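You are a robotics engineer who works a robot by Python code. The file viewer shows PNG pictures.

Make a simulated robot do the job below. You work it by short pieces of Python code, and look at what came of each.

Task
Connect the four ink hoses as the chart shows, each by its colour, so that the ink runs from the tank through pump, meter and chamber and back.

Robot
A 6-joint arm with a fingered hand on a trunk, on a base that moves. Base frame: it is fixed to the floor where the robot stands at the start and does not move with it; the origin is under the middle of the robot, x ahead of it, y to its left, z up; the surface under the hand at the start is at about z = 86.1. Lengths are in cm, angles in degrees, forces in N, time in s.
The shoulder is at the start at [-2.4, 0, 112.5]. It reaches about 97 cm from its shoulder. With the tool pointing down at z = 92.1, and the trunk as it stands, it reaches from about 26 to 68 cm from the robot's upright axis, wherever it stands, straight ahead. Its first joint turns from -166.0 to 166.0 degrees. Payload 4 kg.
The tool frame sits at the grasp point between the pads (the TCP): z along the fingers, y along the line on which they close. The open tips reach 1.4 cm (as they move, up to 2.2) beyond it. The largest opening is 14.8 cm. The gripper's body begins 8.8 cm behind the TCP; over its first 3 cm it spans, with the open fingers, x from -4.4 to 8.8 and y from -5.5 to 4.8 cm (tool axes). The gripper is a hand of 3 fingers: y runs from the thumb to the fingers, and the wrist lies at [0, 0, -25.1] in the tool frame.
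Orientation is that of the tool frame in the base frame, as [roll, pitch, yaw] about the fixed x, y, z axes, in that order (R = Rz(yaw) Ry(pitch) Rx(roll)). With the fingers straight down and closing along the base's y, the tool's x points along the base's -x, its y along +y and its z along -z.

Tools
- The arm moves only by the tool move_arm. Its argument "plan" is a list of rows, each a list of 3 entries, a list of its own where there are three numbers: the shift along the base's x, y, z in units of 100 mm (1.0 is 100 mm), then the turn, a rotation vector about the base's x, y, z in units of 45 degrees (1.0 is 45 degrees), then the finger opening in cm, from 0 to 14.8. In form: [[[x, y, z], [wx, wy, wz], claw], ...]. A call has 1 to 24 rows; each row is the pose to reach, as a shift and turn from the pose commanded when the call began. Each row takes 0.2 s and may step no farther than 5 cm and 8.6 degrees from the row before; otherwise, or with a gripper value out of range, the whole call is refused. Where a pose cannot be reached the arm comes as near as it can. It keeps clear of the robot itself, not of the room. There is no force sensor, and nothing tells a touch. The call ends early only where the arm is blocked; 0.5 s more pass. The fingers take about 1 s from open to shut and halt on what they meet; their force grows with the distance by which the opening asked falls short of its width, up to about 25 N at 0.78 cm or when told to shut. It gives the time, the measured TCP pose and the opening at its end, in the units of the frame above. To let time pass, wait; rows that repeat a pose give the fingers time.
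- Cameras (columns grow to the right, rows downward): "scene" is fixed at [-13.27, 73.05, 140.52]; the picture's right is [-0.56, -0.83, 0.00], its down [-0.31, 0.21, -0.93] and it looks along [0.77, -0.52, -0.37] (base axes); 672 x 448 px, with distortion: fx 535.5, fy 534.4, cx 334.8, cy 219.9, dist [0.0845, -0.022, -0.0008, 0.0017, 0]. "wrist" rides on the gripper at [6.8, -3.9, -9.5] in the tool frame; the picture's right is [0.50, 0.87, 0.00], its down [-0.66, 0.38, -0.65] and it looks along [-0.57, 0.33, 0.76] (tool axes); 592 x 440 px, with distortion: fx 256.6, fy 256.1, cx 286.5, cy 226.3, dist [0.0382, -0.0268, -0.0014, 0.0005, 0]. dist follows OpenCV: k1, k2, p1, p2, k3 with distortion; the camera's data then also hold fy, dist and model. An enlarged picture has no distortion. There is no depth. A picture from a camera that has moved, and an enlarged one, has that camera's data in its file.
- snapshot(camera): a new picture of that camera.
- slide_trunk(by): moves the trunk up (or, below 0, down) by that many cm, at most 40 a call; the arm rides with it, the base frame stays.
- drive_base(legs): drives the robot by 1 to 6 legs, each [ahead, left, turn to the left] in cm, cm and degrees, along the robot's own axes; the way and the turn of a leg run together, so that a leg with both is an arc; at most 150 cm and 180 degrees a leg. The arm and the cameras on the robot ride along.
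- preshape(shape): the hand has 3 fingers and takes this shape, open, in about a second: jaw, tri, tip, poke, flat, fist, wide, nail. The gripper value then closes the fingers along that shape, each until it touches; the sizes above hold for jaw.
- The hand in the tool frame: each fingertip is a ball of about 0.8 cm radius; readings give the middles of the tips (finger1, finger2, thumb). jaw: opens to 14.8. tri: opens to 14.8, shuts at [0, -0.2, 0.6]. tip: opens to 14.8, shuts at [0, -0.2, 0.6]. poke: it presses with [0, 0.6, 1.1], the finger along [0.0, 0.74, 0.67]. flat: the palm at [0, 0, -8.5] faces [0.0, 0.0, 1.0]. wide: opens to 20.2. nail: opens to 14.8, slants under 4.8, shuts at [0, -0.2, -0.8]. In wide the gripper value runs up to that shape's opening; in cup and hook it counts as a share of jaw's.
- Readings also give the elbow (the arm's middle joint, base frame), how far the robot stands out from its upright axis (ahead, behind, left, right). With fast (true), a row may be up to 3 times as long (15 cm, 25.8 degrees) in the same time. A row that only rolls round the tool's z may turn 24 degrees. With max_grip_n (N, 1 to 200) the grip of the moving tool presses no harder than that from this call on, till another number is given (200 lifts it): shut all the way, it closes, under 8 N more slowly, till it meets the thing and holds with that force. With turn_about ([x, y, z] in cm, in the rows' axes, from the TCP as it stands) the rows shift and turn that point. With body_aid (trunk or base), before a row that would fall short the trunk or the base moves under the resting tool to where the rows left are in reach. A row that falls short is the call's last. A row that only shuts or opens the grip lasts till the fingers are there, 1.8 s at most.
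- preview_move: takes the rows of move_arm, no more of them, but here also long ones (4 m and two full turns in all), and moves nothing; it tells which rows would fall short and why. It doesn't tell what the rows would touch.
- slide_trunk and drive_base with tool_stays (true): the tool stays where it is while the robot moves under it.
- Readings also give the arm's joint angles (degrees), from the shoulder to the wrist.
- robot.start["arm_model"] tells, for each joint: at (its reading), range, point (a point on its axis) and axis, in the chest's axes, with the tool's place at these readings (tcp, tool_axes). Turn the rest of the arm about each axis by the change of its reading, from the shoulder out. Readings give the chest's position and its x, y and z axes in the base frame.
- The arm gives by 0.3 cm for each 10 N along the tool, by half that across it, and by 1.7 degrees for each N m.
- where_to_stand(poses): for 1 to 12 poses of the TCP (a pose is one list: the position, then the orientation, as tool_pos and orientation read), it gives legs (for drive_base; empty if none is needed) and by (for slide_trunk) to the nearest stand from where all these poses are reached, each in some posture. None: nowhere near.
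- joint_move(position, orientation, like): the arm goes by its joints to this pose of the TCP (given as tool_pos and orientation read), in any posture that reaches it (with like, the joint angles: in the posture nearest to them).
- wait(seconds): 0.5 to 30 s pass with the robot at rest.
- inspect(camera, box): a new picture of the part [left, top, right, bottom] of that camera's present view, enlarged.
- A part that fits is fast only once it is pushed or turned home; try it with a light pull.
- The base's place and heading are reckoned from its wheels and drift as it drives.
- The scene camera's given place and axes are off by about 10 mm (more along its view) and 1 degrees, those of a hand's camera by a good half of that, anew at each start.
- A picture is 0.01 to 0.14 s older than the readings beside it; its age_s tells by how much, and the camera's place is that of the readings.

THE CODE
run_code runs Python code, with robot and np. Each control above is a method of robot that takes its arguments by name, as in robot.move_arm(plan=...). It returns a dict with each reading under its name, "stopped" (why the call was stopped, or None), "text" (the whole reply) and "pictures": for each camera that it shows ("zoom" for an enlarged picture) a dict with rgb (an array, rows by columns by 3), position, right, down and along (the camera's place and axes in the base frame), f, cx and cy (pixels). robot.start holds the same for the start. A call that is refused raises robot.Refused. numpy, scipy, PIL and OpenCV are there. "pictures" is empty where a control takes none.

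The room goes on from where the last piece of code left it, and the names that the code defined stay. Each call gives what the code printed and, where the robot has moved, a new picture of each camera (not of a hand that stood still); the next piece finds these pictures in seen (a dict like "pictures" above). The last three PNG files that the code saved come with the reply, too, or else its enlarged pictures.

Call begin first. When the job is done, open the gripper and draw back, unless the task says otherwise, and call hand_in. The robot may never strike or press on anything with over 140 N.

Request:
begin()

```text
The code runs in /workdir/runs/start0.
time_s: 0.0
tool_pos: [26.01, 33.23, 121.78]
orientation: [-179.9, 0.1, -180.0]
width: 14.77
shape: jaw
fingertips: [[7.08, 4.18, 0.56], [-7.14, 4.09, 0.6], [-0.08, -8.22, 0.64]]
joint angles: [-54.5, 3.4, 0.0, 91.7, -6.3, 80.4, -34.6]
elbow: [5.89, 5.04, 149.13]
trunk travel left (down, up): [-27.5, 4.2]
robot x, y, heading: [0.18, -0.32, -0.1]
stands out: [34.3, 27.8, 38.6, 26.0]
chest position: [-5.52, -0.07, 112.92]
chest axes: [[0.9912, 0.0, -0.1322], [0.0, 1.0, 0.0], [0.1322, 0.0, 0.9912]]
at 0 s; pictures: scene, wrist
```

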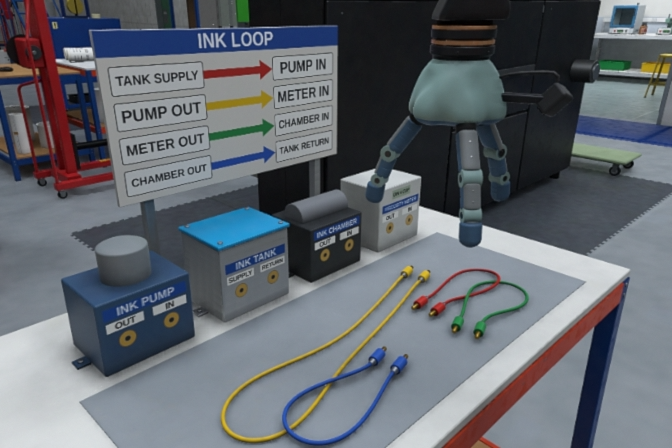

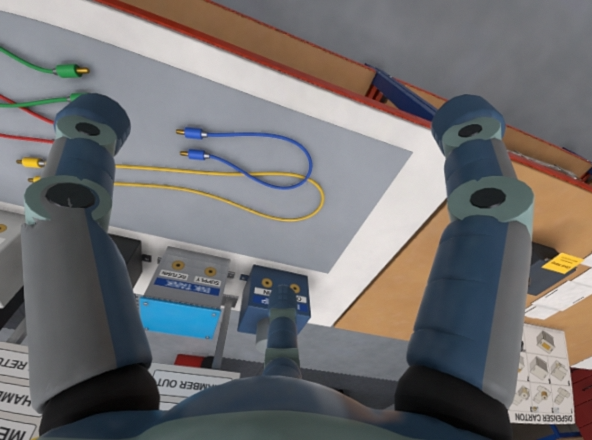

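```python
import json
print({k:(v if k not in('pictures',) else None) for k,v in robot.start.items()})
for k,p in robot.start['pictures'].items():
    print(k,{a:b for a,b in p.items() if a!='rgb'})
from PIL import Image
def save(p,name):
    Image.fromarray(p['rgb']).save(name)
r=robot.inspect(camera='scene',box=[50,220,300,390]); save(r['pictures']['zoom'],'a.png')
print({a:b for a,b in r['pictures']['zoom'].items() if a!='rgb'}, r['pictures']['zoom']['rgb'].shape)
r=robot.inspect(camera='scene',box=[270,160,450,290]); save(r['pictures']['zoom'],'b.png')
r=robot.inspect(camera='scene',box=[350,250,540,390]); save(r['pictures']['zoom'],'c.png')
```

```text
{'stopped': None, 'text': 'time_s: 0.0\ntool_pos: [26.01, 33.23, 121.78]\norientation: [-179.9, 0.1, -180.0]\nwidth: 14.77\nshape: jaw\nfingertips: [[7.08, 4.18, 0.56], [-7.14, 4.09, 0.6], [-0.08, -8.22, 0.64]]\njoint angles: [-54.5, 3.4, 0.0, 91.7, -6.3, 80.4, -34.6]\nelbow: [5.89, 5.04, 149.13]\ntrunk travel left (down, up): [-27.5, 4.2]\nrobot x, y, heading: [0.18, -0.32, -0.1]\nstands out: [34.3, 27.8, 38.6, 26.0]\nchest position: [-5.52, -0.07, 112.92]\nchest axes: [[0.9912, 0.0, -0.1322], [0.0, 1.0, 0.0], [0.1322, 0.0, 0.9912]]', 'time_s': 0.0, 'tool_pos': [26.01, 33.23, 121.78], 'orientation': [-179.9, 0.1, -180.0], 'width': 14.77, 'shape': 'jaw', 'fingertips': [[7.08, 4.18, 0.56], [-7.14, 4.09, 0.6], [-0.08, -8.22, 0.64]], 'joint angles': [-54.5, 3.4, 0.0, 91.7, -6.3, 80.4, -34.6], 'elbow': [5.89, 5.04, 149.13], 'trunk travel left (down, up)': [-27.5, 4.2], 'robot x, y, heading': [0.18, -0.32, -0.1], 'stands out': [34.3, 27.8, 38.6, 26.0], 'chest position': [-5.52, -0.07, 112.92], 'chest axes': [[0.9912, 0.0, -0.1322], [0.0, 1.0, 0.0], [0.1322, 0.0, 0.9912]], 'pictures': None, 'arm_model': {'at': [-54.55, 3.44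, 0.0, 91.73, -6.28, 80.44, -34.64], 'range': [[-164.0, 164.0], [-84.0, 118.0], [0.0, 0.0], [2.0, 147.0], [-164.0, 164.0], [-115.0, 115.0], [-172.0, 172.0]], 'point': [[3.0, 0.0, -16.75], [3.0, 0.0, 0.0], [3.39, 0.55, 11.21], [6.51, 4.92, 37.14], [13.09, 14.18, 39.93], [26.67, 33.24, 37.81], [27.6, 33.24, 30.87]], 'axis': [[0.0, 0.0, -1.0], [-0.8146, 0.58, 0.0], [0.0, 0.0, 0.0], [-0.8146, 0.58, 0.0], [0.5777, 0.8113, -0.0902], [-0.8154, 0.5685, -0.109], [0.1326, 0.0001, -0.9912]], 'slides': [False, False, False, False, False, False, False], 'tcp': [29.99, 33.24, 12.97], 'tool_axes': [[-0.9912, 0.0002, -0.1326], [0.0001, 1.0, 0.0001], [0.1326, 0.0001, -0.9912]]}}
scene {'position': array([-13.27,  73.05, 140.52]), 'right': array([-0.5593, -0.829 ,  0.    ]), 'down': array([-0.3097,  0.2089, -0.9276]), 'along': array([ 0.769 , -0.5188, -0.3735]), 'f': 535.5, 'cx': 334.8, 'cy': 219.9, 'fy': 534.4, 'dist': array([ 0.0845, -0.022 , -0.0008,  0.0017,  0.    ]), 'model': 'radial', 'age_s': 0.086}
wrist {'position': array([ 19.23,  29.53, 131.14]), 'right': array([-4.994e-01,  8.664e-01, -2.000e-04]), 'down': array([0.6555, 0.3779, 0.6539]), 'along': array([ 0.5666,  0.3264, -0.7566]), 'f': 256.6, 'cx': 286.5, 'cy': 226.3, 'fy': 256.1, 'dist': array([ 0.0382, -0.0268, -0.0014,  0.0005,  0.    ]), 'model': 'radial', 'age_s': 0.103}
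{'position': array([-13.27,  73.05, 140.52]), 'right': array([-0.5593, -0.829 ,  0.    ]), 'down': array([-0.3097,  0.2089, -0.9276]), 'along': array([ 0.769 , -0.5188, -0.3735]), 'f': 1419.0, 'cx': 752.1, 'cy': -0.3, 'age_s': 0.086} (448, 672, 3)
at 0 s; pictures: a.png, b.png, c.png
```

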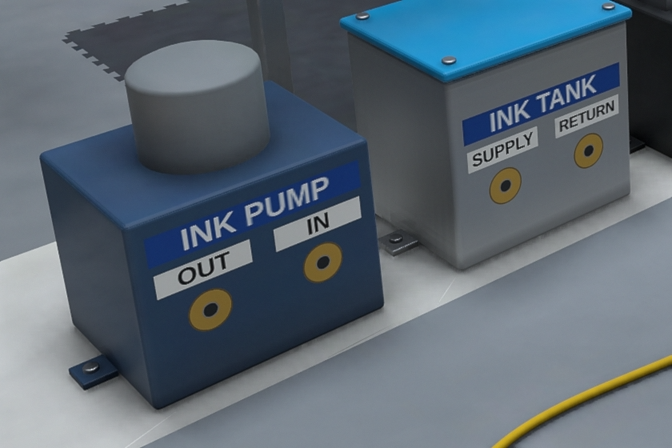

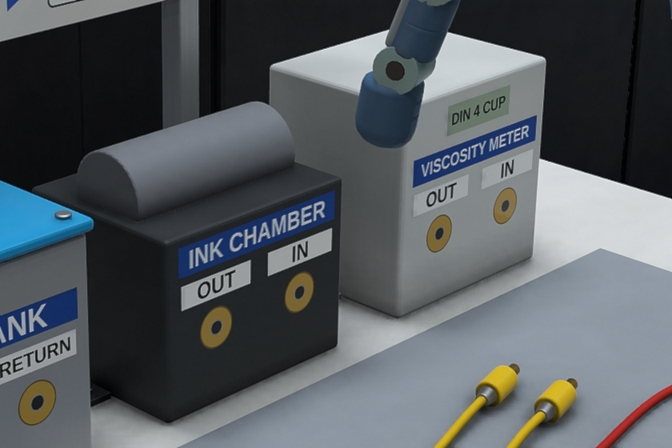

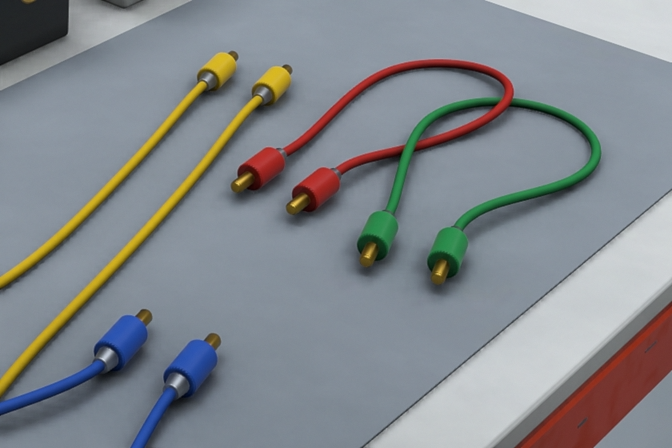

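```python
import cv2
from scipy.spatial.transform import Rotation as Rot
np.set_printoptions(precision=2,suppress=True)
def ray(p,uv):
    uv=np.array(uv,float).reshape(-1,1,2)
    K=np.array([[p['f'],0,p['cx']],[0,p.get('fy',p['f']),p['cy']],[0,0,1]])
    d=np.array(p.get('dist',np.zeros(5)),float)
    n=cv2.undistortPoints(uv,K,d).reshape(-1,2)
    v=n[:,:1]*p['right']+n[:,1:]*p['down']+p['along']
    return v/np.linalg.norm(v,axis=1,keepdims=True)
def onz(p,uv,z):
    v=ray(p,uv); t=(z-p['position'][2])/v[:,2]
    return p['position']+v*t[:,None]
def proj(p,X):
    X=np.array(X,float).reshape(-1,3)-p['position']
    c=np.stack([X@p['right'],X@p['down'],X@p['along']],1)
    K=np.array([[p['f'],0,p['cx']],[0,p.get('fy',p['f']),p['cy']],[0,0,1]])
    d=np.array(p.get('dist',np.zeros(5)),float)
    return cv2.projectPoints(c,np.zeros(3),np.zeros(3),K,d)[0].reshape(-1,2)
def tri(obs):
    A=np.zeros((3,3));b=np.zeros(3)
    L=[]
    for p,uv in obs:
        v=ray(p,uv)[0];M=np.eye(3)-np.outer(v,v);A+=M;b+=M@p['position'];L.append((M,p['position']))
    X=np.linalg.solve(A,b)
    return X,[np.linalg.norm(M@(X-o)) for M,o in L]
S0=robot.start['pictures']['scene'];W0=robot.start['pictures']['wrist']
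print('box corners',onz(S0,[(108,375),(192,335),(225,320),(288,293),(314,281),(360,261),(378,251),(417,234)],86.1))
print('plugs',onz(S0,[(408,271),(424,275),(421,302),(438,308),(457,324),(479,329),(378,355),(400,364)],87))
print('table',onz(S0,[(629,270),(418,207),(450,435),(0,340)],86.1))
print('mat',onz(S0,[(583,284),(437,232),(81,402)],86.1))
print('wrist plugs',onz(W0,[(192,132),(196,154),(66,70),(30,162)],87))
print(tri([(S0,(128,338)),(W0,(294,288))]),tri([(S0,(171,320)),(W0,(267,283))]),tri([(S0,(241,290)),(W0,(210,271))]),tri([(S0,(273,277)),(W0,(178,265))]))
r=robot.inspect(camera='scene',box=[80,20,350,210]); save(r['pictures']['zoom'],'a.png')
r=robot.inspect(camera='scene',box=[200,320,440,448]); save(r['pictures']['zoom'],'b.png')
r=robot.inspect(camera='wrist',box=[150,100,350,250]); save(r['pictures']['zoom'],'c.png')
```

```text
box corners [[ 64.64  63.32  86.1 ]
 [ 67.72  48.8   86.1 ]
 [ 68.94  42.11  86.1 ]
 [ 71.11  27.58  86.1 ]
 [ 72.46  20.53  86.1 ]
 [ 74.69   6.77  86.1 ]
 [ 76.61   0.04  86.1 ]
 [ 79.07 -14.5   86.1 ]]
plugs [[63.56  2.17 87.  ]
 [60.29  0.57 87.  ]
 [52.36  8.71 87.  ]
 [48.96  7.54 87.  ]
 [43.12  8.58 87.  ]
 [39.89  6.53 87.  ]
 [43.74 26.06 87.  ]
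 [39.96 24.6  87.  ]]
table [[ 39.06 -38.94  86.1 ]
 [ 93.62 -28.02  86.1 ]
 [ 25.51  28.16  86.1 ]
 [ 85.06  75.99  86.1 ]]
mat [[ 40.63 -25.11  86.1 ]
 [ 77.19 -19.61  86.1 ]
 [ 60.48  67.89  86.1 ]]
wrist plugs [[41.85 23.86 87.  ]
 [45.44 25.63 87.  ]
 [42.12  5.04 87.  ]
 [62.46 -0.5  87.  ]]
(array([67.  , 59.36, 90.38]), [np.float64(0.33982208263736846), np.float64(0.3398220826373824)]) (array([68.27, 52.07, 90.53]), [np.float64(0.4523461677325518), np.float64(0.4523461677325552)]) (array([71.01, 37.88, 90.5 ]), [np.float64(0.40851733334609275), np.float64(0.4085173333461196)]) (array([72.14, 30.55, 90.71]), [np.float64(0.5379766666522323), np.float64(0.5379766666522472)])
at 0 s; pictures: a.png, b.png, c.png
```

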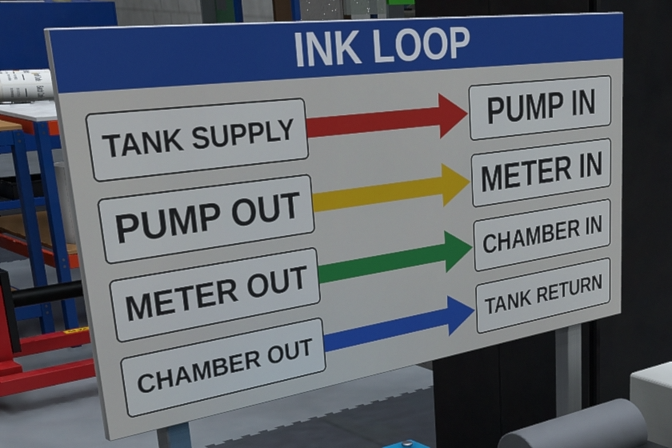

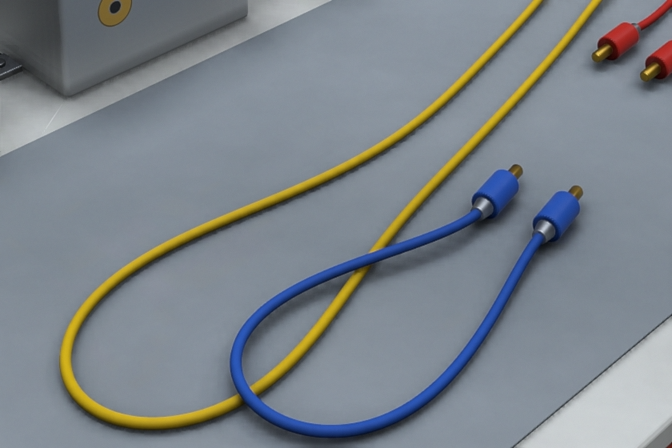

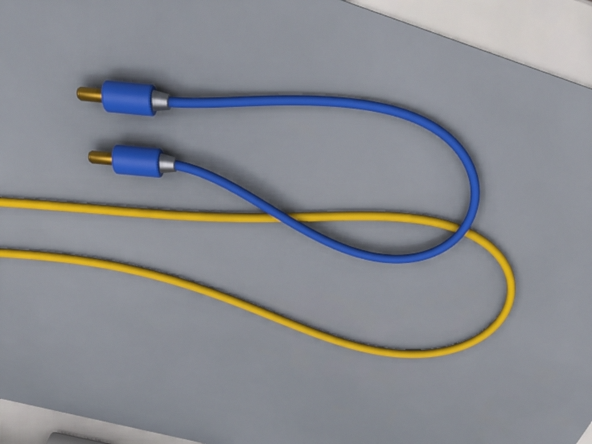

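```python
for sh in ['tip','nail','tri','jaw']:
    r=robot.preshape(shape=sh)
    print(sh,r['width'],r['fingertips'])
    for w in [6,4,3,2,0]:
        r=robot.move_arm(plan=[[[0,0,0],[0,0,0],w]])
        print('  ',w,r['width'],r['fingertips'],r['tool_pos'])
        if w==2 and sh!='tri':
            z=robot.inspect(camera='scene',box=[340,30,610,260]); save(z['pictures']['zoom'],sh+'.png')
print(r['text']); print(r['pictures'].keys())
```

```text
tip 14.77 [[7.08, 4.18, 0.56], [-7.14, 4.09, 0.6], [-0.08, -8.22, 0.64]]
   6 5.89 [[3.13, 1.81, 0.52], [-3.09, 1.72, 0.51], [0.03, -3.71, 0.55]] [26.01, 33.24, 121.78]
   4 3.84 [[2.11, 1.24, 0.45], [-2.04, 1.14, 0.48], [-0.03, -2.53, 0.6]] [26.01, 33.24, 121.78]
   3 3.04 [[1.76, 1.13, 0.52], [-1.76, 1.06, 0.53], [0.02, -2.29, 0.52]] [26.01, 33.24, 121.78]
   2 1.9 [[1.46, 0.82, 0.51], [-1.36, 0.72, 0.51], [0.06, -1.61, 0.65]] [26.01, 33.24, 121.78]
   0 0.0 [[0.53, 0.46, 0.61], [-0.46, 0.42, 0.49], [-0.06, -0.5, 0.6]] [26.01, 33.24, 121.78]
nail 13.82 [[6.67, 3.82, 0.79], [-6.66, 3.79, 0.79], [0.02, -7.46, 0.94]]
   6 5.83 [[3.1, 1.8, -0.2], [-3.07, 1.88, -0.2], [-0.06, -3.75, -0.12]] [26.01, 33.24, 121.78]
   4 3.87 [[2.34, 1.29, -0.85], [-2.41, 1.25, -0.88], [0.05, -2.87, -0.77]] [26.01, 33.24, 121.78]
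   3 2.71 [[1.86, 1.09, -0.8], [-1.89, 1.11, -0.76], [-0.01, -2.15, -0.76]] [26.01, 33.24, 121.78]
   2 1.78 [[1.52, 0.82, -0.83], [-1.33, 0.83, -0.76], [-0.02, -1.81, -0.79]] [26.01, 33.24, 121.78]
   0 0.01 [[0.61, 0.38, -0.77], [-0.66, 0.45, -0.79], [0.02, -0.63, -0.73]] [26.01, 33.24, 121.78]
tri 13.96 [[6.45, 3.71, 0.86], [-6.38, 3.69, 0.86], [-0.03, -7.7, 0.86]]
   6 5.9 [[3.14, 1.81, 0.62], [-3.15, 1.94, 0.56], [0.0, -3.86, 0.61]] [26.01, 33.23, 121.78]
   4 3.79 [[2.32, 1.25, 0.61], [-2.27, 1.23, 0.65], [0.0, -2.69, 0.52]] [26.01, 33.24, 121.78]
   3 2.87 [[1.7, 0.86, 0.4], [-1.49, 0.89, 0.42], [0.0, -2.01, 0.56]] [26.01, 33.24, 121.78]
   2 1.81 [[0.91, 0.45, 0.21], [-0.98, 0.4, 0.29], [0.04, -1.37, 0.36]] [26.01, 33.24, 121.78]
   0 0.0 [[0.46, 0.33, 0.68], [-0.53, 0.32, 0.62], [0.01, -0.51, 0.59]] [26.01, 33.24, 121.78]
jaw 13.68 [[6.74, 3.91, 0.75], [-6.38, 3.67, 0.86], [-0.03, -7.76, 0.65]]
   6 5.98 [[3.34, 1.95, 0.66], [-3.16, 1.9, 0.62], [-0.02, -3.74, 0.57]] [26.01, 33.24, 121.78]
   4 3.89 [[2.12, 1.3, 0.57], [-2.2, 1.29, 0.51], [0.01, -2.71, 0.59]] [26.01, 33.24, 121.78]
   3 3.02 [[1.78, 1.12, 0.49], [-1.78, 1.05, 0.5], [0.01, -2.2, 0.55]] [26.01, 33.24, 121.78]
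   2 1.83 [[0.82, 0.44, 0.17], [-0.78, 0.47, 0.16], [0.05, -1.2, 0.32]] [26.01, 33.24, 121.78]
   0 0.0 [[0.48, 0.36, 0.58], [-0.58, 0.29, 0.61], [-0.02, -0.51, 0.63]] [26.01, 33.24, 121.78]
time_s: 31.8
tool_pos: [26.01, 33.24, 121.78]
orientation: [-179.9, 0.1, -180.0]
width: 0.0
shape: jaw
fingertips: [[0.48, 0.36, 0.58], [-0.58, 0.29, 0.61], [-0.02, -0.51, 0.63]]
joint angles: [-54.6, 3.4, 0.0, 91.7, -6.3, 80.4, -34.6]
elbow: [5.89, 5.04, 149.13]
joints allow a turn about the tool's z of: [200.0, -130.0]
trunk travel left (down, up): [-27.5, 4.2]
robot x, y, heading: [0.18, -0.32, -0.1]
stands out: [31.4, 27.8, 38.6, 26.0]
chest position: [-5.52, -0.07, 112.92]
chest axes: [[0.9912, 0.0, -0.1322], [0.0, 1.0, 0.0], [0.1322, 0.0, 0.9912]]
dict_keys([])
at 32 s; pictures: scene, wrist, tip.png, nail.png, jaw.png
```

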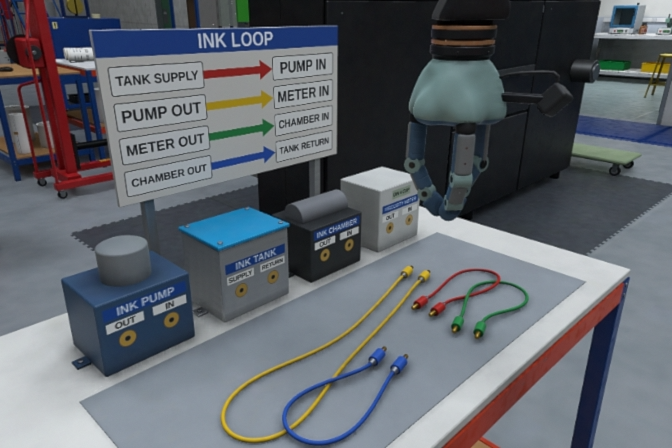

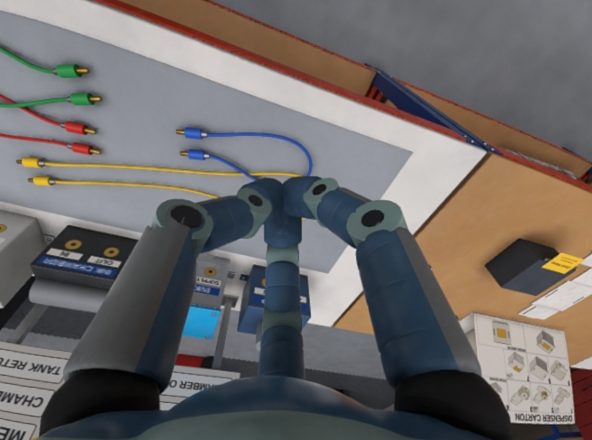

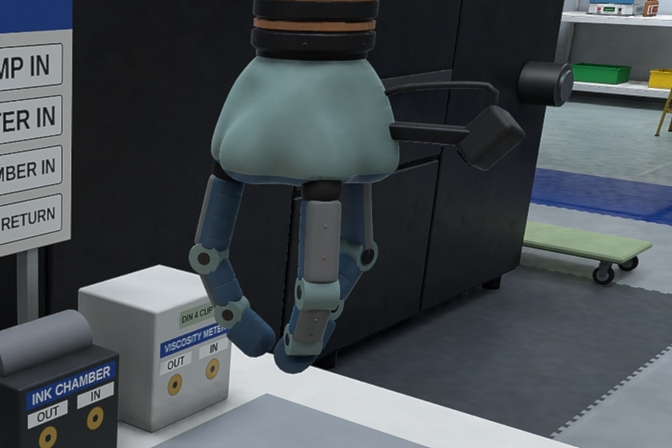

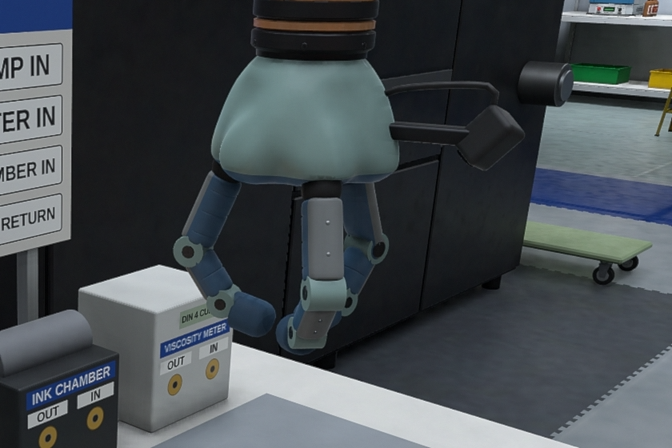

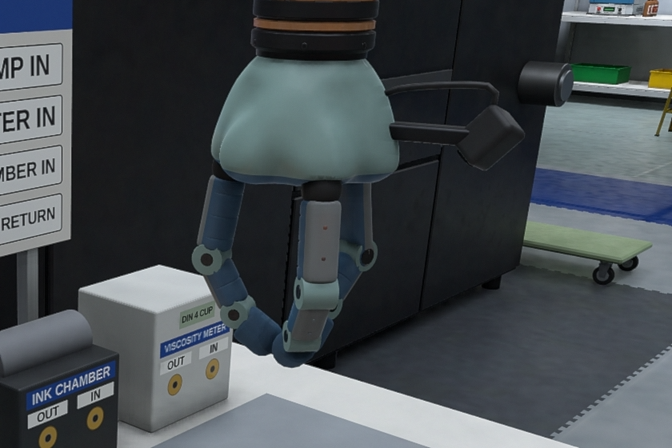

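```python
import time
state={'r':r,'w':0.0}
def Rof(r): return Rot.from_euler('xyz',r['orientation'],degrees=True)
cmd={'p':np.array([26.01,33.24,121.78]),'R':Rot.from_euler('xyz',[180,0,180],degrees=True),'w':0.0}
def sync(r):
    cmd['p']=np.array(r['tool_pos'],float); cmd['R']=Rof(r); state['r']=r
def rows_to(p,R,w,step=3.0,astep=7.0,p0=None,R0=None):
    p0=cmd['p'] if p0 is None else p0; R0=cmd['R'] if R0 is None else R0
    dp=np.array(p,float)-p0; rv=(R*R0.inv()).as_rotvec(degrees=True)
    n=int(max(1,np.ceil(np.linalg.norm(dp)/step),np.ceil(np.linalg.norm(rv)/astep)))
    return dp,rv,n
def go(p=None,R=None,w=None,step=3.0,astep=7.0,quiet=False,**kw):
    p=cmd['p'].copy() if p is None else np.array(p,float); R=cmd['R'] if R is None else R; w=cmd['w'] if w is None else w
    dp,rv,n=rows_to(p,R,w,step,astep)
    done=0
    while done<n:
        k=min(24,n-done)
        plan=[[list(map(float,dp*(i+1)/n/10)),list(map(float,rv*(i+1)/n/45)),float(w)] for i in range(k)]
        r=robot.move_arm(plan=plan,**kw)
        cmd['p']=cmd['p']+dp*k/n; cmd['R']=Rot.from_rotvec(rv*k/n,degrees=True)*cmd['R']; cmd['w']=w
        done+=k; state['r']=r
        if r['stopped']:
            print('STOPPED',r['stopped']); print(r['text']); sync(r); break
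    e=np.array(r['tool_pos'])-p; ea=(Rof(r)*R.inv()).as_rotvec(degrees=True)
    if not quiet: print('at',r['tool_pos'],'err',e,'rot err',ea,'w',r['width'],'q',r['joint angles'])
    return r
def Rdown(yaw): return Rot.from_euler('z',yaw,degrees=True)*Rot.from_euler('xyz',[180,0,180],degrees=True)
r=robot.preshape(shape='tip'); cmd['w']=14.8
# thumb in profile for scene camera: view azimuth -45 deg
r=go(R=Rdown(-45),w=3.0)
r=go(w=3.0); print(r['fingertips'])
z=robot.inspect(camera='scene',box=[370,100,550,240]); save(z['pictures']['zoom'],'a.png'); Z1=z['pictures']['zoom']; r1=r
r=robot.preshape(shape='nail'); r=go(w=3.0); print(r['fingertips'])
z=robot.inspect(camera='scene',box=[370,100,550,240]); save(z['pictures']['zoom'],'b.png'); Z2=z['pictures']['zoom']; r2=r
for Z,r in((Z1,r1),(Z2,r2)):
    T=Rof(r).apply(np.array(r['fingertips']))+r['tool_pos']
    print(proj(Z,T),proj(Z,r['tool_pos']),Z['f'])
```

```text
at [26.0, 33.25, 121.77] err [-0.01  0.01 -0.01] rot err [-0.   -0.14  0.  ] w 4.02 q [-54.6, 3.5, 0.0, 91.7, -6.4, 80.5, 10.4]
at [26.0, 33.25, 121.78] err [-0.01  0.01  0.  ] rot err [-0.07 -0.07  0.1 ] w 2.83 q [-54.6, 3.5, 0.0, 91.7, -6.4, 80.5, 10.3]
[[1.31, 0.75, 0.28], [-1.24, 0.66, 0.36], [-0.01, -1.9, 0.38]]
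at [26.0, 33.25, 121.78] err [-0.01  0.01  0.  ] rot err [-0.07 -0.07  0.1 ] w 2.98 q [-54.6, 3.5, 0.0, 91.7, -6.4, 80.5, 10.3]
[[1.79, 1.0, -0.97], [-1.92, 1.14, -0.93], [0.06, -2.43, -0.74]]
[[243.1  310.73]
 [247.68 288.68]
 [323.97 305.56]] [[267.3  291.47]] 1717.5
[[237.45 278.98]
 [236.63 246.27]
 [343.1  275.44]] [[267.3  291.47]] 1717.5
at 39 s; pictures: scene, wrist, a.png, b.png
```

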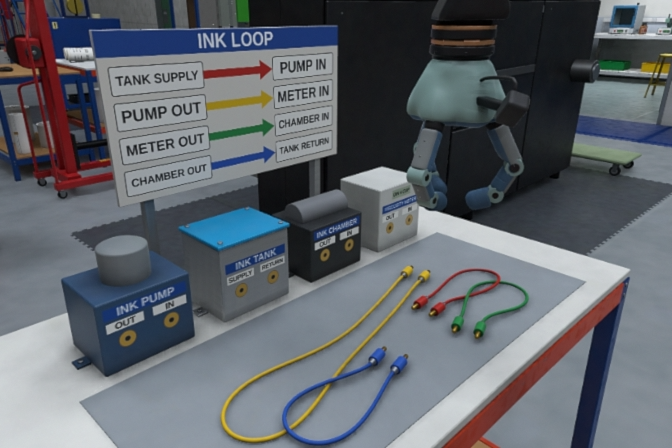

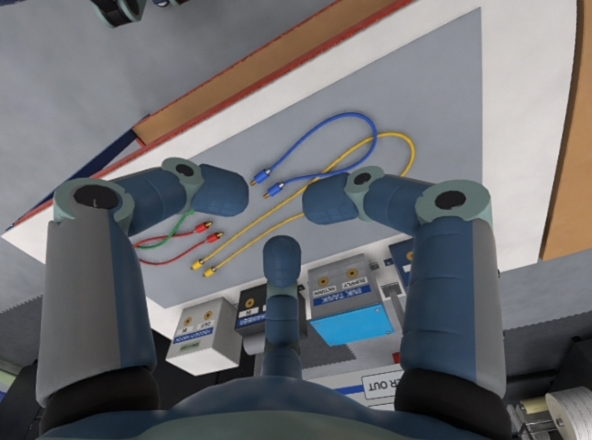

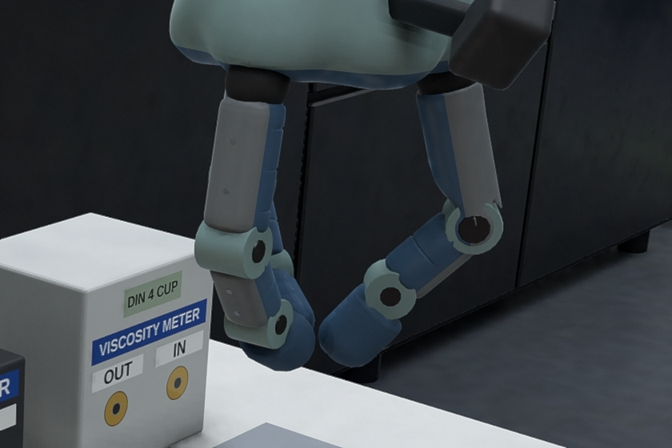

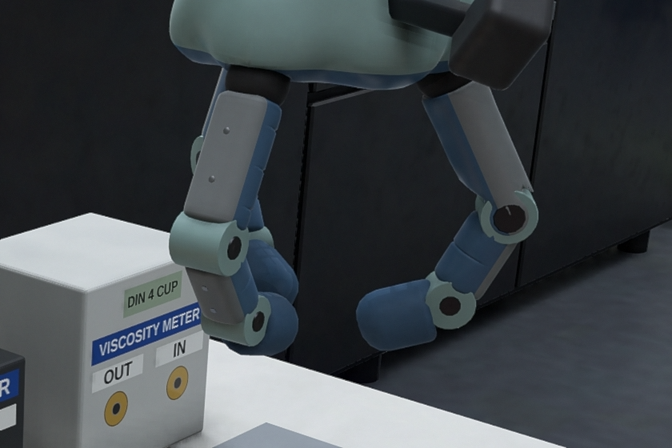

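```python
from scipy.optimize import least_squares
AM=robot.start['arm_model']
JI=[0,1,3,4,5,6]
def fk_chest(q):
    p=np.array(AM['tcp'],float); R=np.array(AM['tool_axes'],float).T
    pts=[np.array(AM['point'][j],float) for j in range(7)]
    for j in JI[::-1]:
        a=np.array(AM['axis'][j],float);a/=np.linalg.norm(a)
        Rj=Rot.from_rotvec(a*np.radians(q[j]-AM['at'][j])).as_matrix(); o=np.array(AM['point'][j],float)
        p=o+Rj@(p-o);R=Rj@R
        for k in range(j+1,7): pts[k]=o+Rj@(pts[k]-o)
    return p,R,pts
def chest_of(r): return np.array(r['chest position'],float),np.array(r['chest axes'],float).T
def fk(q,ch):
    p,R,pts=fk_chest(q); return ch[0]+ch[1]@p, ch[1]@R,[ch[0]+ch[1]@x for x in pts]
r=state['r']; print(fk(r['joint angles'],chest_of(r))[:2],r['tool_pos'],Rof(r).as_matrix())
lo=np.array([AM['range'][j][0] for j in JI]);hi=np.array([AM['range'][j][1] for j in JI])
def ik(p,R,ch,q0):
    Rm=R.as_matrix()
    def f(x):
        q=np.zeros(7);q[JI]=x;pp,RR,_=fk(q,ch)
        return np.r_[pp-p,Rot.from_matrix(RR@Rm.T).as_rotvec()*20]
    s=least_squares(f,np.clip(np.array(q0,float)[JI],lo+1,hi-1),bounds=(lo,hi),max_nfev=60)
    q=np.zeros(7);q[JI]=s.x;return q,np.linalg.norm(s.fun)
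def RB(az,alpha,spin=-150):
    return Rot.from_euler('z',az,degrees=True)*Rot.from_euler('y',-alpha,degrees=True)*Rdown(spin)
print(RB(0,55).as_matrix(), RB(0,55).apply([0.866,.5,0]))
ch0=chest_of(r)
def chest_at(x,y,h):
    Rz=Rot.from_euler('z',h,degrees=True).as_matrix()
    return Rz@ch0[0]+np.array([x,y,0]),Rz@ch0[1]
tests={'pumpOUT':((65,59,90.5),11),'tankRET':((70,30.2,90.5),11),'chOUT':((71.3,17,90.5),11),'meterIN':((76.5,-11,90.5),11),
'blue':((42,25,88),-62),'yel':((62,2,88),-62),'red':((52,8,88),110),'green':((42,7,88),140)}
for base in [(0,0,0),(-2.3,11.8,11),(0,12,11)]:
    ch=chest_at(*base);print(base)
    for k,(p,az) in tests.items():
        for al in ([55,75] if az==11 else [52]):
            a=np.degrees(np.arctan2(p[1]-base[1],p[0]-base[0]))-base[2]
            q,e=ik(np.array(p),RB(az,al),ch,[-a,40,0,80,0,30,61])
            print('  ',k,al,q,round(e,2))
```

```text
(array([ 25.93,  33.17, 121.79]), array([[-0.71,  0.71,  0.  ],
       [ 0.71,  0.71, -0.  ],
       [-0.  , -0.  , -1.  ]])) [26.0, 33.25, 121.78] [[-0.71  0.71  0.  ]
 [ 0.71  0.71 -0.  ]
 [-0.   -0.   -1.  ]]
[[ 0.5   0.29  0.82]
 [ 0.5  -0.87 -0.  ]
 [ 0.71  0.41 -0.57]] [ 0.57 -0.    0.82]
(0, 0, 0)
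   pumpOUT 55 [-48.78  85.39   0.    12.09 -56.57  40.66 127.11] 0.54
   pumpOUT 75 [-50.14  83.62   0.    29.34  74.21 -40.86  -4.8 ] 0.0
   tankRET 55 [-26.46  51.18   0.    82.57  44.34 -20.87  23.67] 0.0
   tankRET 75 [-26.97  57.19   0.    87.58  21.57 -49.    46.19] 0.0
   chOUT 55 [-13.63  46.96   0.    91.28   8.67 -20.9   51.87] 0.0
   chOUT 75 [-13.54  53.68   0.    95.93   3.55 -52.12  56.73] 0.0
   meterIN 55 [ 14.05  53.15   0.    76.65 114.11  23.47 -69.37] 0.0
   meterIN 75 [ 15.29  58.82   0.    81.61 -35.77 -48.05  80.6 ] 0.0
   blue 52 [-43.79  53.58   0.    74.65 -40.9   78.78 172.  ] 9.55
   yel 52 [-19.2   52.42   0.    82.1  108.17 -57.85  13.16] 0.0
   red 52 [  9.6   56.55   0.    71.61  45.08  80.91 -82.55] 0.0
   green 52 [  5.32  53.58   0.    78.38  27.19  87.49 -98.76] 0.0
(-2.3, 11.8, 11)
   pumpOUT 55 [-30.22  62.21   0.    58.06 -88.61  26.55 163.45] 0.0
   pumpOUT 75 [-31.39  66.48   0.    64.49  48.45 -43.65  25.27] 0.0
   tankRET 55 [ -4.35  48.21   0.    87.81  11.97 -18.93  50.67] 0.0
   tankRET 75 [ -4.56  54.57   0.    92.71   5.9  -50.01  56.79] 0.0
   chOUT 55 [  9.03  47.54   0.    89.59 -22.93 -20.97  77.37] 0.0
   chOUT 75 [  9.47  54.13   0.    94.26 -12.03 -51.51  66.33] 0.0
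   meterIN 55 [ 33.92  62.99   0.    56.88  86.3   29.77 -42.93] 0.0
   meterIN 75 [ 35.2   67.37   0.    63.06 -53.21 -45.54  97.94] 0.0
   blue 52 [-21.08  42.07   0.    93.22 -43.75  62.8  172.  ] 9.17
   yel 52 [  2.87  51.42   0.    83.51 102.65 -49.06  10.94] 0.0
   red 52 [ 29.64  65.61   0.    53.18  41.13  93.83 -81.95] 0.0
   green 52 [  26.02   60.12    0.     64.96   21.95   97.64 -103.51] 0.0
(0, 12, 11)
   pumpOUT 55 [-31.42  59.17   0.    65.   -95.52  27.71 171.93] 0.0
   pumpOUT 75 [-32.67  64.13   0.    70.45  47.28 -46.76  28.15] 0.0
   tankRET 55 [ -4.78  45.9    0.    93.44  11.27 -22.24  51.76] 0.0
   tankRET 75 [ -5.02  52.85   0.    97.9    6.2  -53.48  56.95] 0.0
   chOUT 55 [  9.16  45.26   0.    95.21 -20.25 -24.1   74.37] 0.0
   chOUT 75 [  9.62  52.44   0.    99.45 -11.68 -54.95  65.52] 0.0
   meterIN 55 [ 34.86  59.58   0.    64.63  93.27  30.55 -51.57] 0.0
   meterIN 75 [ 36.21  64.69   0.    69.76 -51.36 -48.6   94.21] 0.0
   blue 52 [-21.5   39.58   0.    97.72 -42.57  61.   172.  ] 9.79
   yel 52 [  2.73  48.98   0.    89.48  99.69 -48.47  15.57] 0.0
   red 52 [ 30.44  61.82   0.    61.74  40.58  90.65 -85.6 ] 0.0
   green 52 [  26.74   57.04    0.     72.13   21.31   94.05 -105.55] 0.0
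at 39 s; pictures: none, as the robot has not moved
```

```python
r=robot.preshape(shape='tip'); cmd['w']=14.8
r=robot.drive_base(legs=[[-1,0,0],[0,0,11],[0,12,0]]); sync(r); print(r['text'])
```

```text
time_s: 42.7
tool_pos: [16.14, 49.24, 121.88]
orientation: [180.0, 0.1, 146.0]
width: 14.76
shape: tip
fingertips: [[7.03, 4.12, 0.57], [-7.15, 4.17, 0.6], [-0.02, -8.14, 0.59]]
joint angles: [-54.6, 3.5, 0.0, 91.7, -6.4, 80.5, 10.3]
elbow: [1.72, 17.98, 148.92]
trunk travel left (down, up): [-27.5, 4.2]
robot x, y, heading: [-3.25, 11.84, 10.7]
stands out: [35.0, 27.8, 42.2, 26.0]
chest position: [-8.46, 10.69, 112.8]
chest axes: [[0.9737, 0.1854, -0.1322], [-0.187, 0.9824, 0.0006], [0.13, 0.0241, 0.9912]]
at 43 s; pictures: scene, wrist
```

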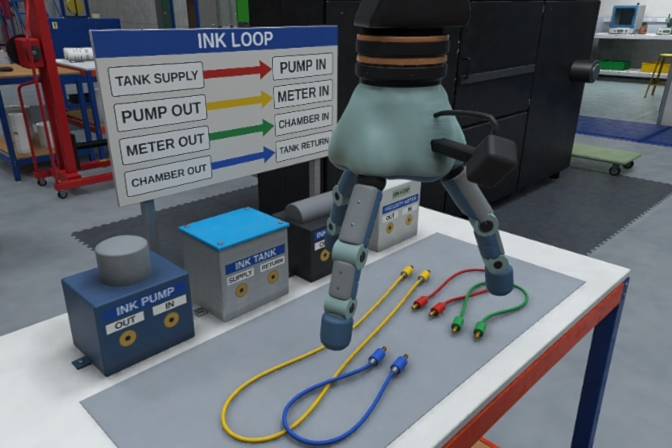

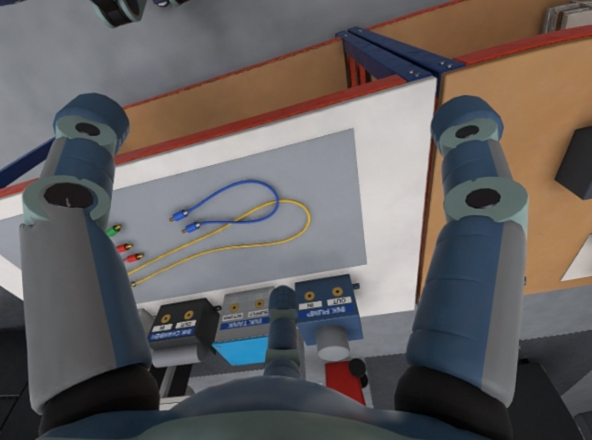

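```python
TH=11.0
U=np.array([np.cos(np.radians(TH)),np.sin(np.radians(TH)),0]);V=np.array([-U[1],U[0],0]);Zv=np.array([0,0,1.])
def P(u,v,z): return U*u+V*v+Zv*z
def uvz(p): p=np.array(p,float); return np.stack([p@U,p@V,p@Zv],-1)
r=go(P(48,25,115),Rdown(-19))
r=go(P(58,22,104),Rdown(-19))
sock={'pOUT':P(77,45.5,90.5),'pIN':P(77,38.1,90.5),'tSUP':P(77,23.6,90.5),'tRET':P(77,16.2,90.5),'cOUT':P(77,2.2,90.5),'cIN':P(77,-5.2,90.5),'mOUT':P(77,-19.5,90.5),'mIN':P(77,-27,90.5)}
def snap(c): return robot.snapshot(camera=c)['pictures'][c]
def zoom(c,uv,half,aspect=None):
    Wd,H=(672,448) if c=='scene' else (592,440)
    hw=half*Wd/H; 
    x0=np.clip(uv[0]-hw,0,Wd-2*hw);y0=np.clip(uv[1]-half,0,H-2*half)
    return robot.inspect(camera=c,box=[int(x0),int(y0),int(x0+2*hw),int(y0+2*half)])['pictures']['zoom']
w=snap('wrist')
print(proj(w,list(sock.values())))
z=zoom('wrist',proj(w,sock['tRET'])[0],40); save(z,'a.png')
z=zoom('wrist',proj(w,sock['tSUP'])[0],40); save(z,'b.png')
```

```text
at [42.5, 33.64, 114.89] err [ 0.15 -0.06 -0.11] rot err [-0.19  0.07 -0.2 ] w 14.76 q [-15.4, 16.7, 0.0, 80.9, -2.2, 75.3, -44.0]
at [52.7, 32.53, 103.88] err [-0.04 -0.13 -0.12] rot err [-0.28  0.1  -0.3 ] w 14.76 q [-9.8, 35.7, 0.0, 66.9, -1.6, 70.1, -49.6]
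[[464.54 267.  ]
 [408.12 266.92]
 [299.74 266.75]
 [245.15 266.79]
 [141.33 267.04]
 [ 86.27 267.1 ]
 [-14.69 266.32]
 [-58.69 265.01]]
at 47 s; pictures: scene, wrist, a.png, b.png
```

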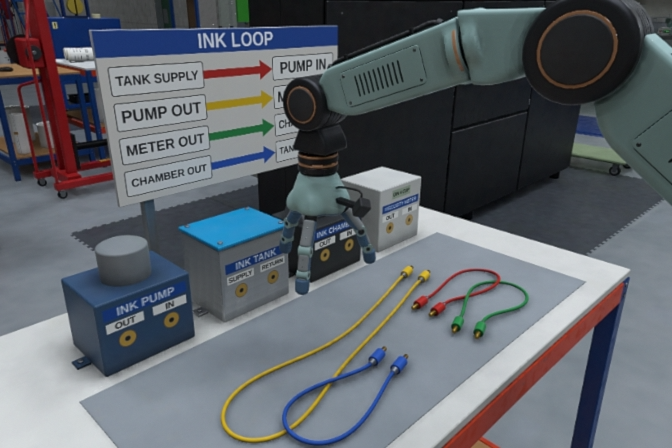

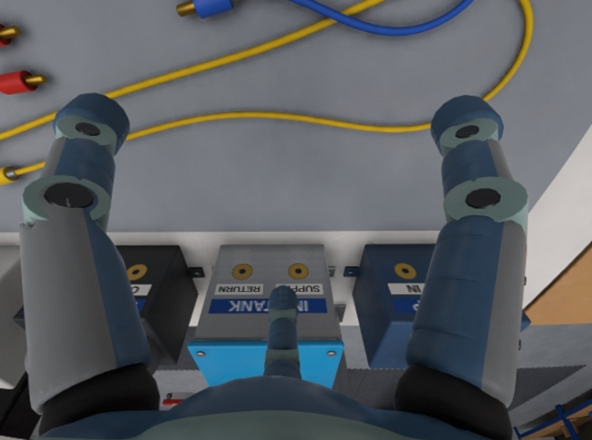

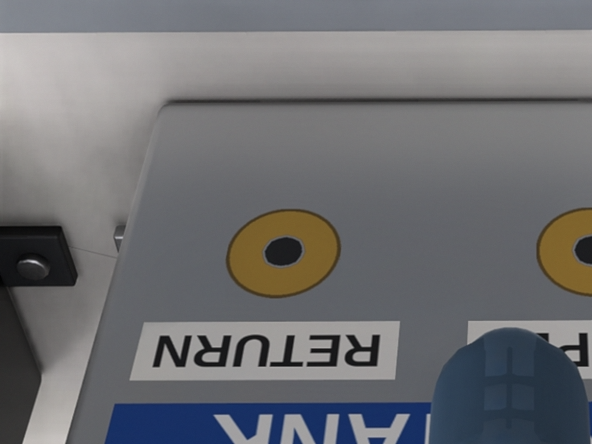

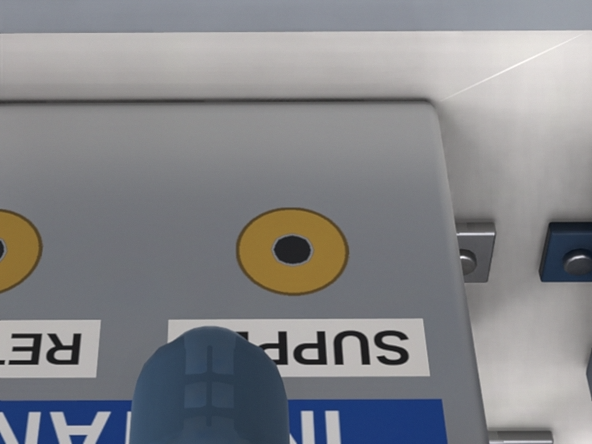

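```python
def find_ring(z,uv0,maxd=120):
    im=z['rgb']; hsv=cv2.cvtColor(cv2.GaussianBlur(im,(3,3),0),cv2.COLOR_RGB2HSV)
    m=((hsv[...,0]>12)&(hsv[...,0]<28)&(hsv[...,1]>110)&(hsv[...,2]>60)).astype(np.uint8)
    cs,h=cv2.findContours(m,cv2.RETR_CCOMP,cv2.CHAIN_APPROX_NONE)
    best=None
    if h is None: return None
    for i,c in enumerate(cs):
        par=h[0][i][3]
        if par<0 or len(c)<15: continue
        e=cv2.fitEllipse(c); eo=cv2.fitEllipse(cs[par])
        ao=np.pi*eo[1][0]*eo[1][1]/4; ai=np.pi*e[1][0]*e[1][1]/4
        if not(0.08<ai/ao<0.25): continue
        if abs(cv2.contourArea(c)/ai-1)>0.08: continue
        d=np.linalg.norm(np.array(e[0])-uv0)
        if d<maxd and (best is None or d<best[0]):
            good=abs(cv2.contourArea(cs[par])/ao-1)<0.02 and np.linalg.norm(np.array(e[0])-eo[0])<0.03*max(eo[1])
            best=(d,np.array(e[0]),np.array(eo[0]),good)
    if best is None: return None
    return best[1] if not best[3] else (best[1]*0.6+best[2]*0.4)
def nopix(p): return {k:v for k,v in p.items() if k!='rgb'}
OBS=[]
def observe(c,names=None,store=True):
    w=snap(c); out=[]
    for k in (names or sock):
        X=sock[k]; d=(X-w['position'])@w['along']
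        if d<5: continue
        uv=proj(w,X)[0]
        if not(15<uv[0]<w['rgb'].shape[1]-15 and 15<uv[1]<w['rgb'].shape[0]-15): continue
        z=zoom(c,uv,max(37,w['f']*3.2/d))
        f=find_ring(z,proj(z,X)[0],maxd=z['f']*3.0/d)
        if f is not None:
            out.append((c,k,nopix(z),f))
    if store: OBS.extend(out)
    print(c,[o[1] for o in out])
    return out
observe('wrist')
views=[(60,40,102,Rdown(-19)),(58,40,104,Rdown(15)),(58,30,106,Rdown(-50)),(60,8,102,Rdown(-19)),(58,-2,104,Rdown(-19)),(60,-22,102,Rdown(-19)),(58,-20,104,Rdown(20)),(58,-10,104,Rdown(-60)),(45,5,112,Rdown(-19))]
for u,v,zz,R in views:
    go(P(u,v,zz),R); robot.wait(seconds=0.5); observe('wrist')
```

```text
wrist ['pIN', 'tSUP', 'tRET', 'cOUT']
at [51.39, 50.69, 101.82] err [ 0.12 -0.02 -0.18] rot err [-0.22 -0.03  0.1 ] w 14.76 q [-24.9, 53.8, 0.0, 36.4, -3.5, 83.1, -35.1]
wrist ['pOUT', 'pIN', 'tSUP']
at [49.23, 50.43, 103.96] err [-0.07  0.1  -0.04] rot err [-0.05 -0.22 -0.1 ] w 14.76 q [-25.8, 47.5, 0.0, 45.6, -3.5, 79.9, -68.0]
wrist ['pOUT', 'pIN']
at [51.22, 40.58, 105.85] err [ 0.01  0.06 -0.15] rot err [-0.09 -0.21 -0.1 ] w 14.76 q [-17.4, 38.5, 0.0, 58.7, -2.5, 75.6, -11.3]
wrist ['pIN', 'tSUP', 'tRET', 'cOUT', 'cIN']
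at [57.44, 19.3, 102.03] err [ 0.07 -0.    0.03] rot err [ 0.16  0.16 -0.  ] w 14.76 q [3.8, 39.2, 0.0, 63.5, 0.8, 69.9, -64.2]
wrist ['tSUP', 'tRET', 'cOUT', 'cIN']
at [57.39, 9.14, 104.04] err [0.07 0.04 0.04] rot err [ 0.35  0.09 -0.  ] w 14.76 q [13.5, 37.3, 0.0, 63.9, 2.1, 71.5, -74.2]
wrist ['tRET', 'cOUT', 'cIN', 'mOUT']
at [62.44, -8.48, 101.91] err [-0.66  1.67 -0.09] rot err [ 0.13  0.06 -0.1 ] w 14.76 q [28.0, 64.9, 0.0, 14.0, 3.6, 94.4, -87.6]
wrist ['cIN', 'mOUT', 'mIN']
at [60.29, -6.99, 104.02] err [-0.46  1.58  0.02] rot err [ 0.09  0.03 -0.2 ] w 14.76 q [27.4, 50.5, 0.0, 40.2, 3.6, 82.7, -126.7]
wrist ['tSUP', 'tRET', 'cOUT', 'cIN', 'mOUT']
at [58.38, 2.79, 104.02] err [-0.46  1.54  0.02] rot err [-0.36  0.02 -0.4 ] w 14.76 q [19.0, 40.3, 0.0, 58.8, 2.1, 73.6, -38.4]
wrist ['cIN', 'mOUT']
at [42.72, 15.06, 112.05] err [-0.5   1.57  0.05] rot err [ 0.03 -0.22  0.2 ] w 14.76 q [6.8, 10.3, 0.0, 95.2, 0.8, 66.8, -67.4]
wrist ['tSUP', 'tRET', 'cOUT', 'cIN', 'mOUT']
at 69 s; pictures: scene, wrist, 136_zoom.png, 137_zoom.png, 138_zoom.png
```

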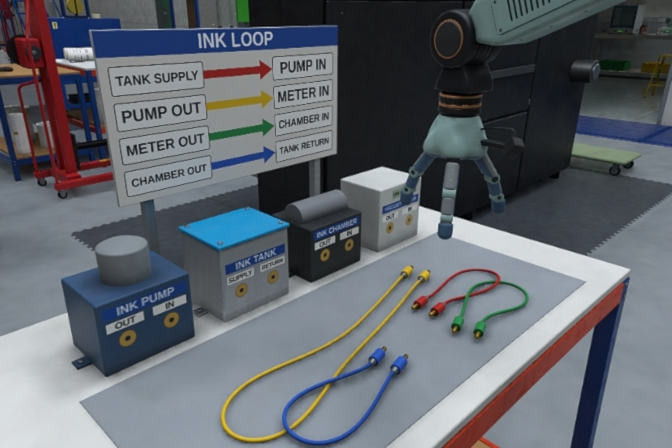

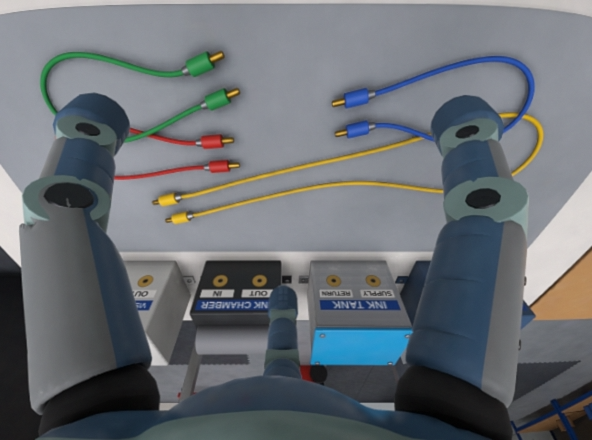

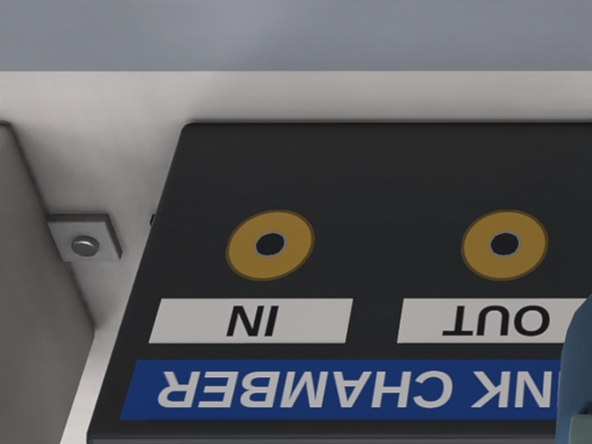

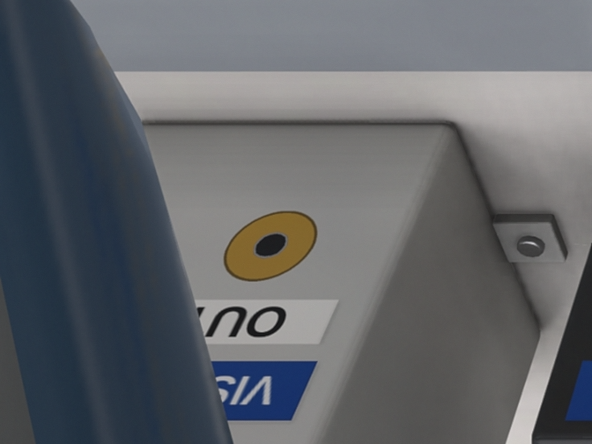

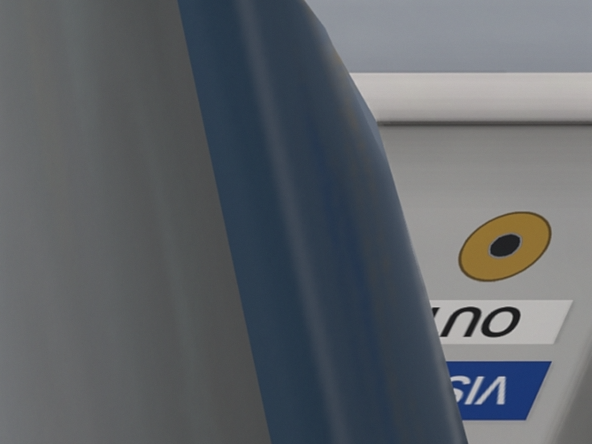

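```python
sync(state['r'])
def go(p=None,R=None,w=None,step=3.0,astep=7.0,quiet=False,tol=0.8,**kw):
    p=cmd['p'].copy() if p is None else np.array(p,float); R=cmd['R'] if R is None else R; w=cmd['w'] if w is None else w
    dp,rv,n=rows_to(p,R,w,step,astep)
    done=0; ok=True
    while done<n:
        k=min(24,n-done)
        plan=[[list(map(float,dp*(i+1)/n/10)),list(map(float,rv*(i+1)/n/45)),float(w)] for i in range(k)]
        r=robot.move_arm(plan=plan,**kw)
        cmd['p']=cmd['p']+dp*k/n; cmd['R']=Rot.from_rotvec(rv*k/n,degrees=True)*cmd['R']; cmd['w']=w
        done+=k; state['r']=r
        if r['stopped'] or 'short' in r['text']:
            print('STOPPED/SHORT',r['stopped']); print(r['text']); sync(r); ok=False; break
    e=np.array(r['tool_pos'])-p; ea=(Rof(r)*R.inv()).as_rotvec(degrees=True)
    if not quiet: print('at uvz',uvz(r['tool_pos']),'err',uvz(e),'rot err',uvz(ea),'w',r['width'],'q',r['joint angles'])
    if not ok: raise RuntimeError('move short')
    if tol and np.linalg.norm(e)>tol: print(r['text']); raise RuntimeError('move error')
    return r
def jm(p,R,like=None):
    kw={} if like is None else {'like':[float(x) for x in like]}
    r=robot.joint_move(position=list(map(float,p)),orientation=list(map(float,R.as_euler('xyz',degrees=True))),**kw)
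    cmd['p']=np.array(p,float);cmd['R']=R;state['r']=r
    print('jm at',uvz(r['tool_pos']),'err',uvz(np.array(r['tool_pos'])-p),uvz((Rof(r)*R.inv()).as_rotvec(degrees=True)),r['joint angles'],r['stopped'])
    return r
q,e=ik(P(60,12,105),RB(11,65),chest_of(state['r']),[0,40,0,100,0,-40,60]);print(q,e)
jm(P(60,12,105),RB(11,65),q)
observe('wrist')
go(P(64,19,97),RB(11,65)); robot.wait(seconds=0.5); observe('wrist')
```

```text
[ -0.12  19.81   0.   124.07  -0.16 -36.43  60.06] 1.412704224487883e-13
jm at [ 60.07  11.89 104.98] err [ 0.07 -0.11 -0.02] [ 0.15 -0.11  0.  ] [0.0, 20.1, 0.0, 123.9, -0.4, -36.7, 60.4] None
wrist ['tRET', 'cOUT', 'cIN', 'mOUT']
at uvz [64.   19.12 97.1 ] err [0.   0.12 0.1 ] rot err [-0.04 -0.2  -0.13] w 14.76 q [-9.1, 34.8, 0.0, 114.7, 12.5, -42.7, 53.3]
wrist ['tSUP', 'tRET', 'cOUT', 'cIN']
at 73 s; pictures: scene, wrist, 153_zoom.png, 154_zoom.png, 155_zoom.png
```

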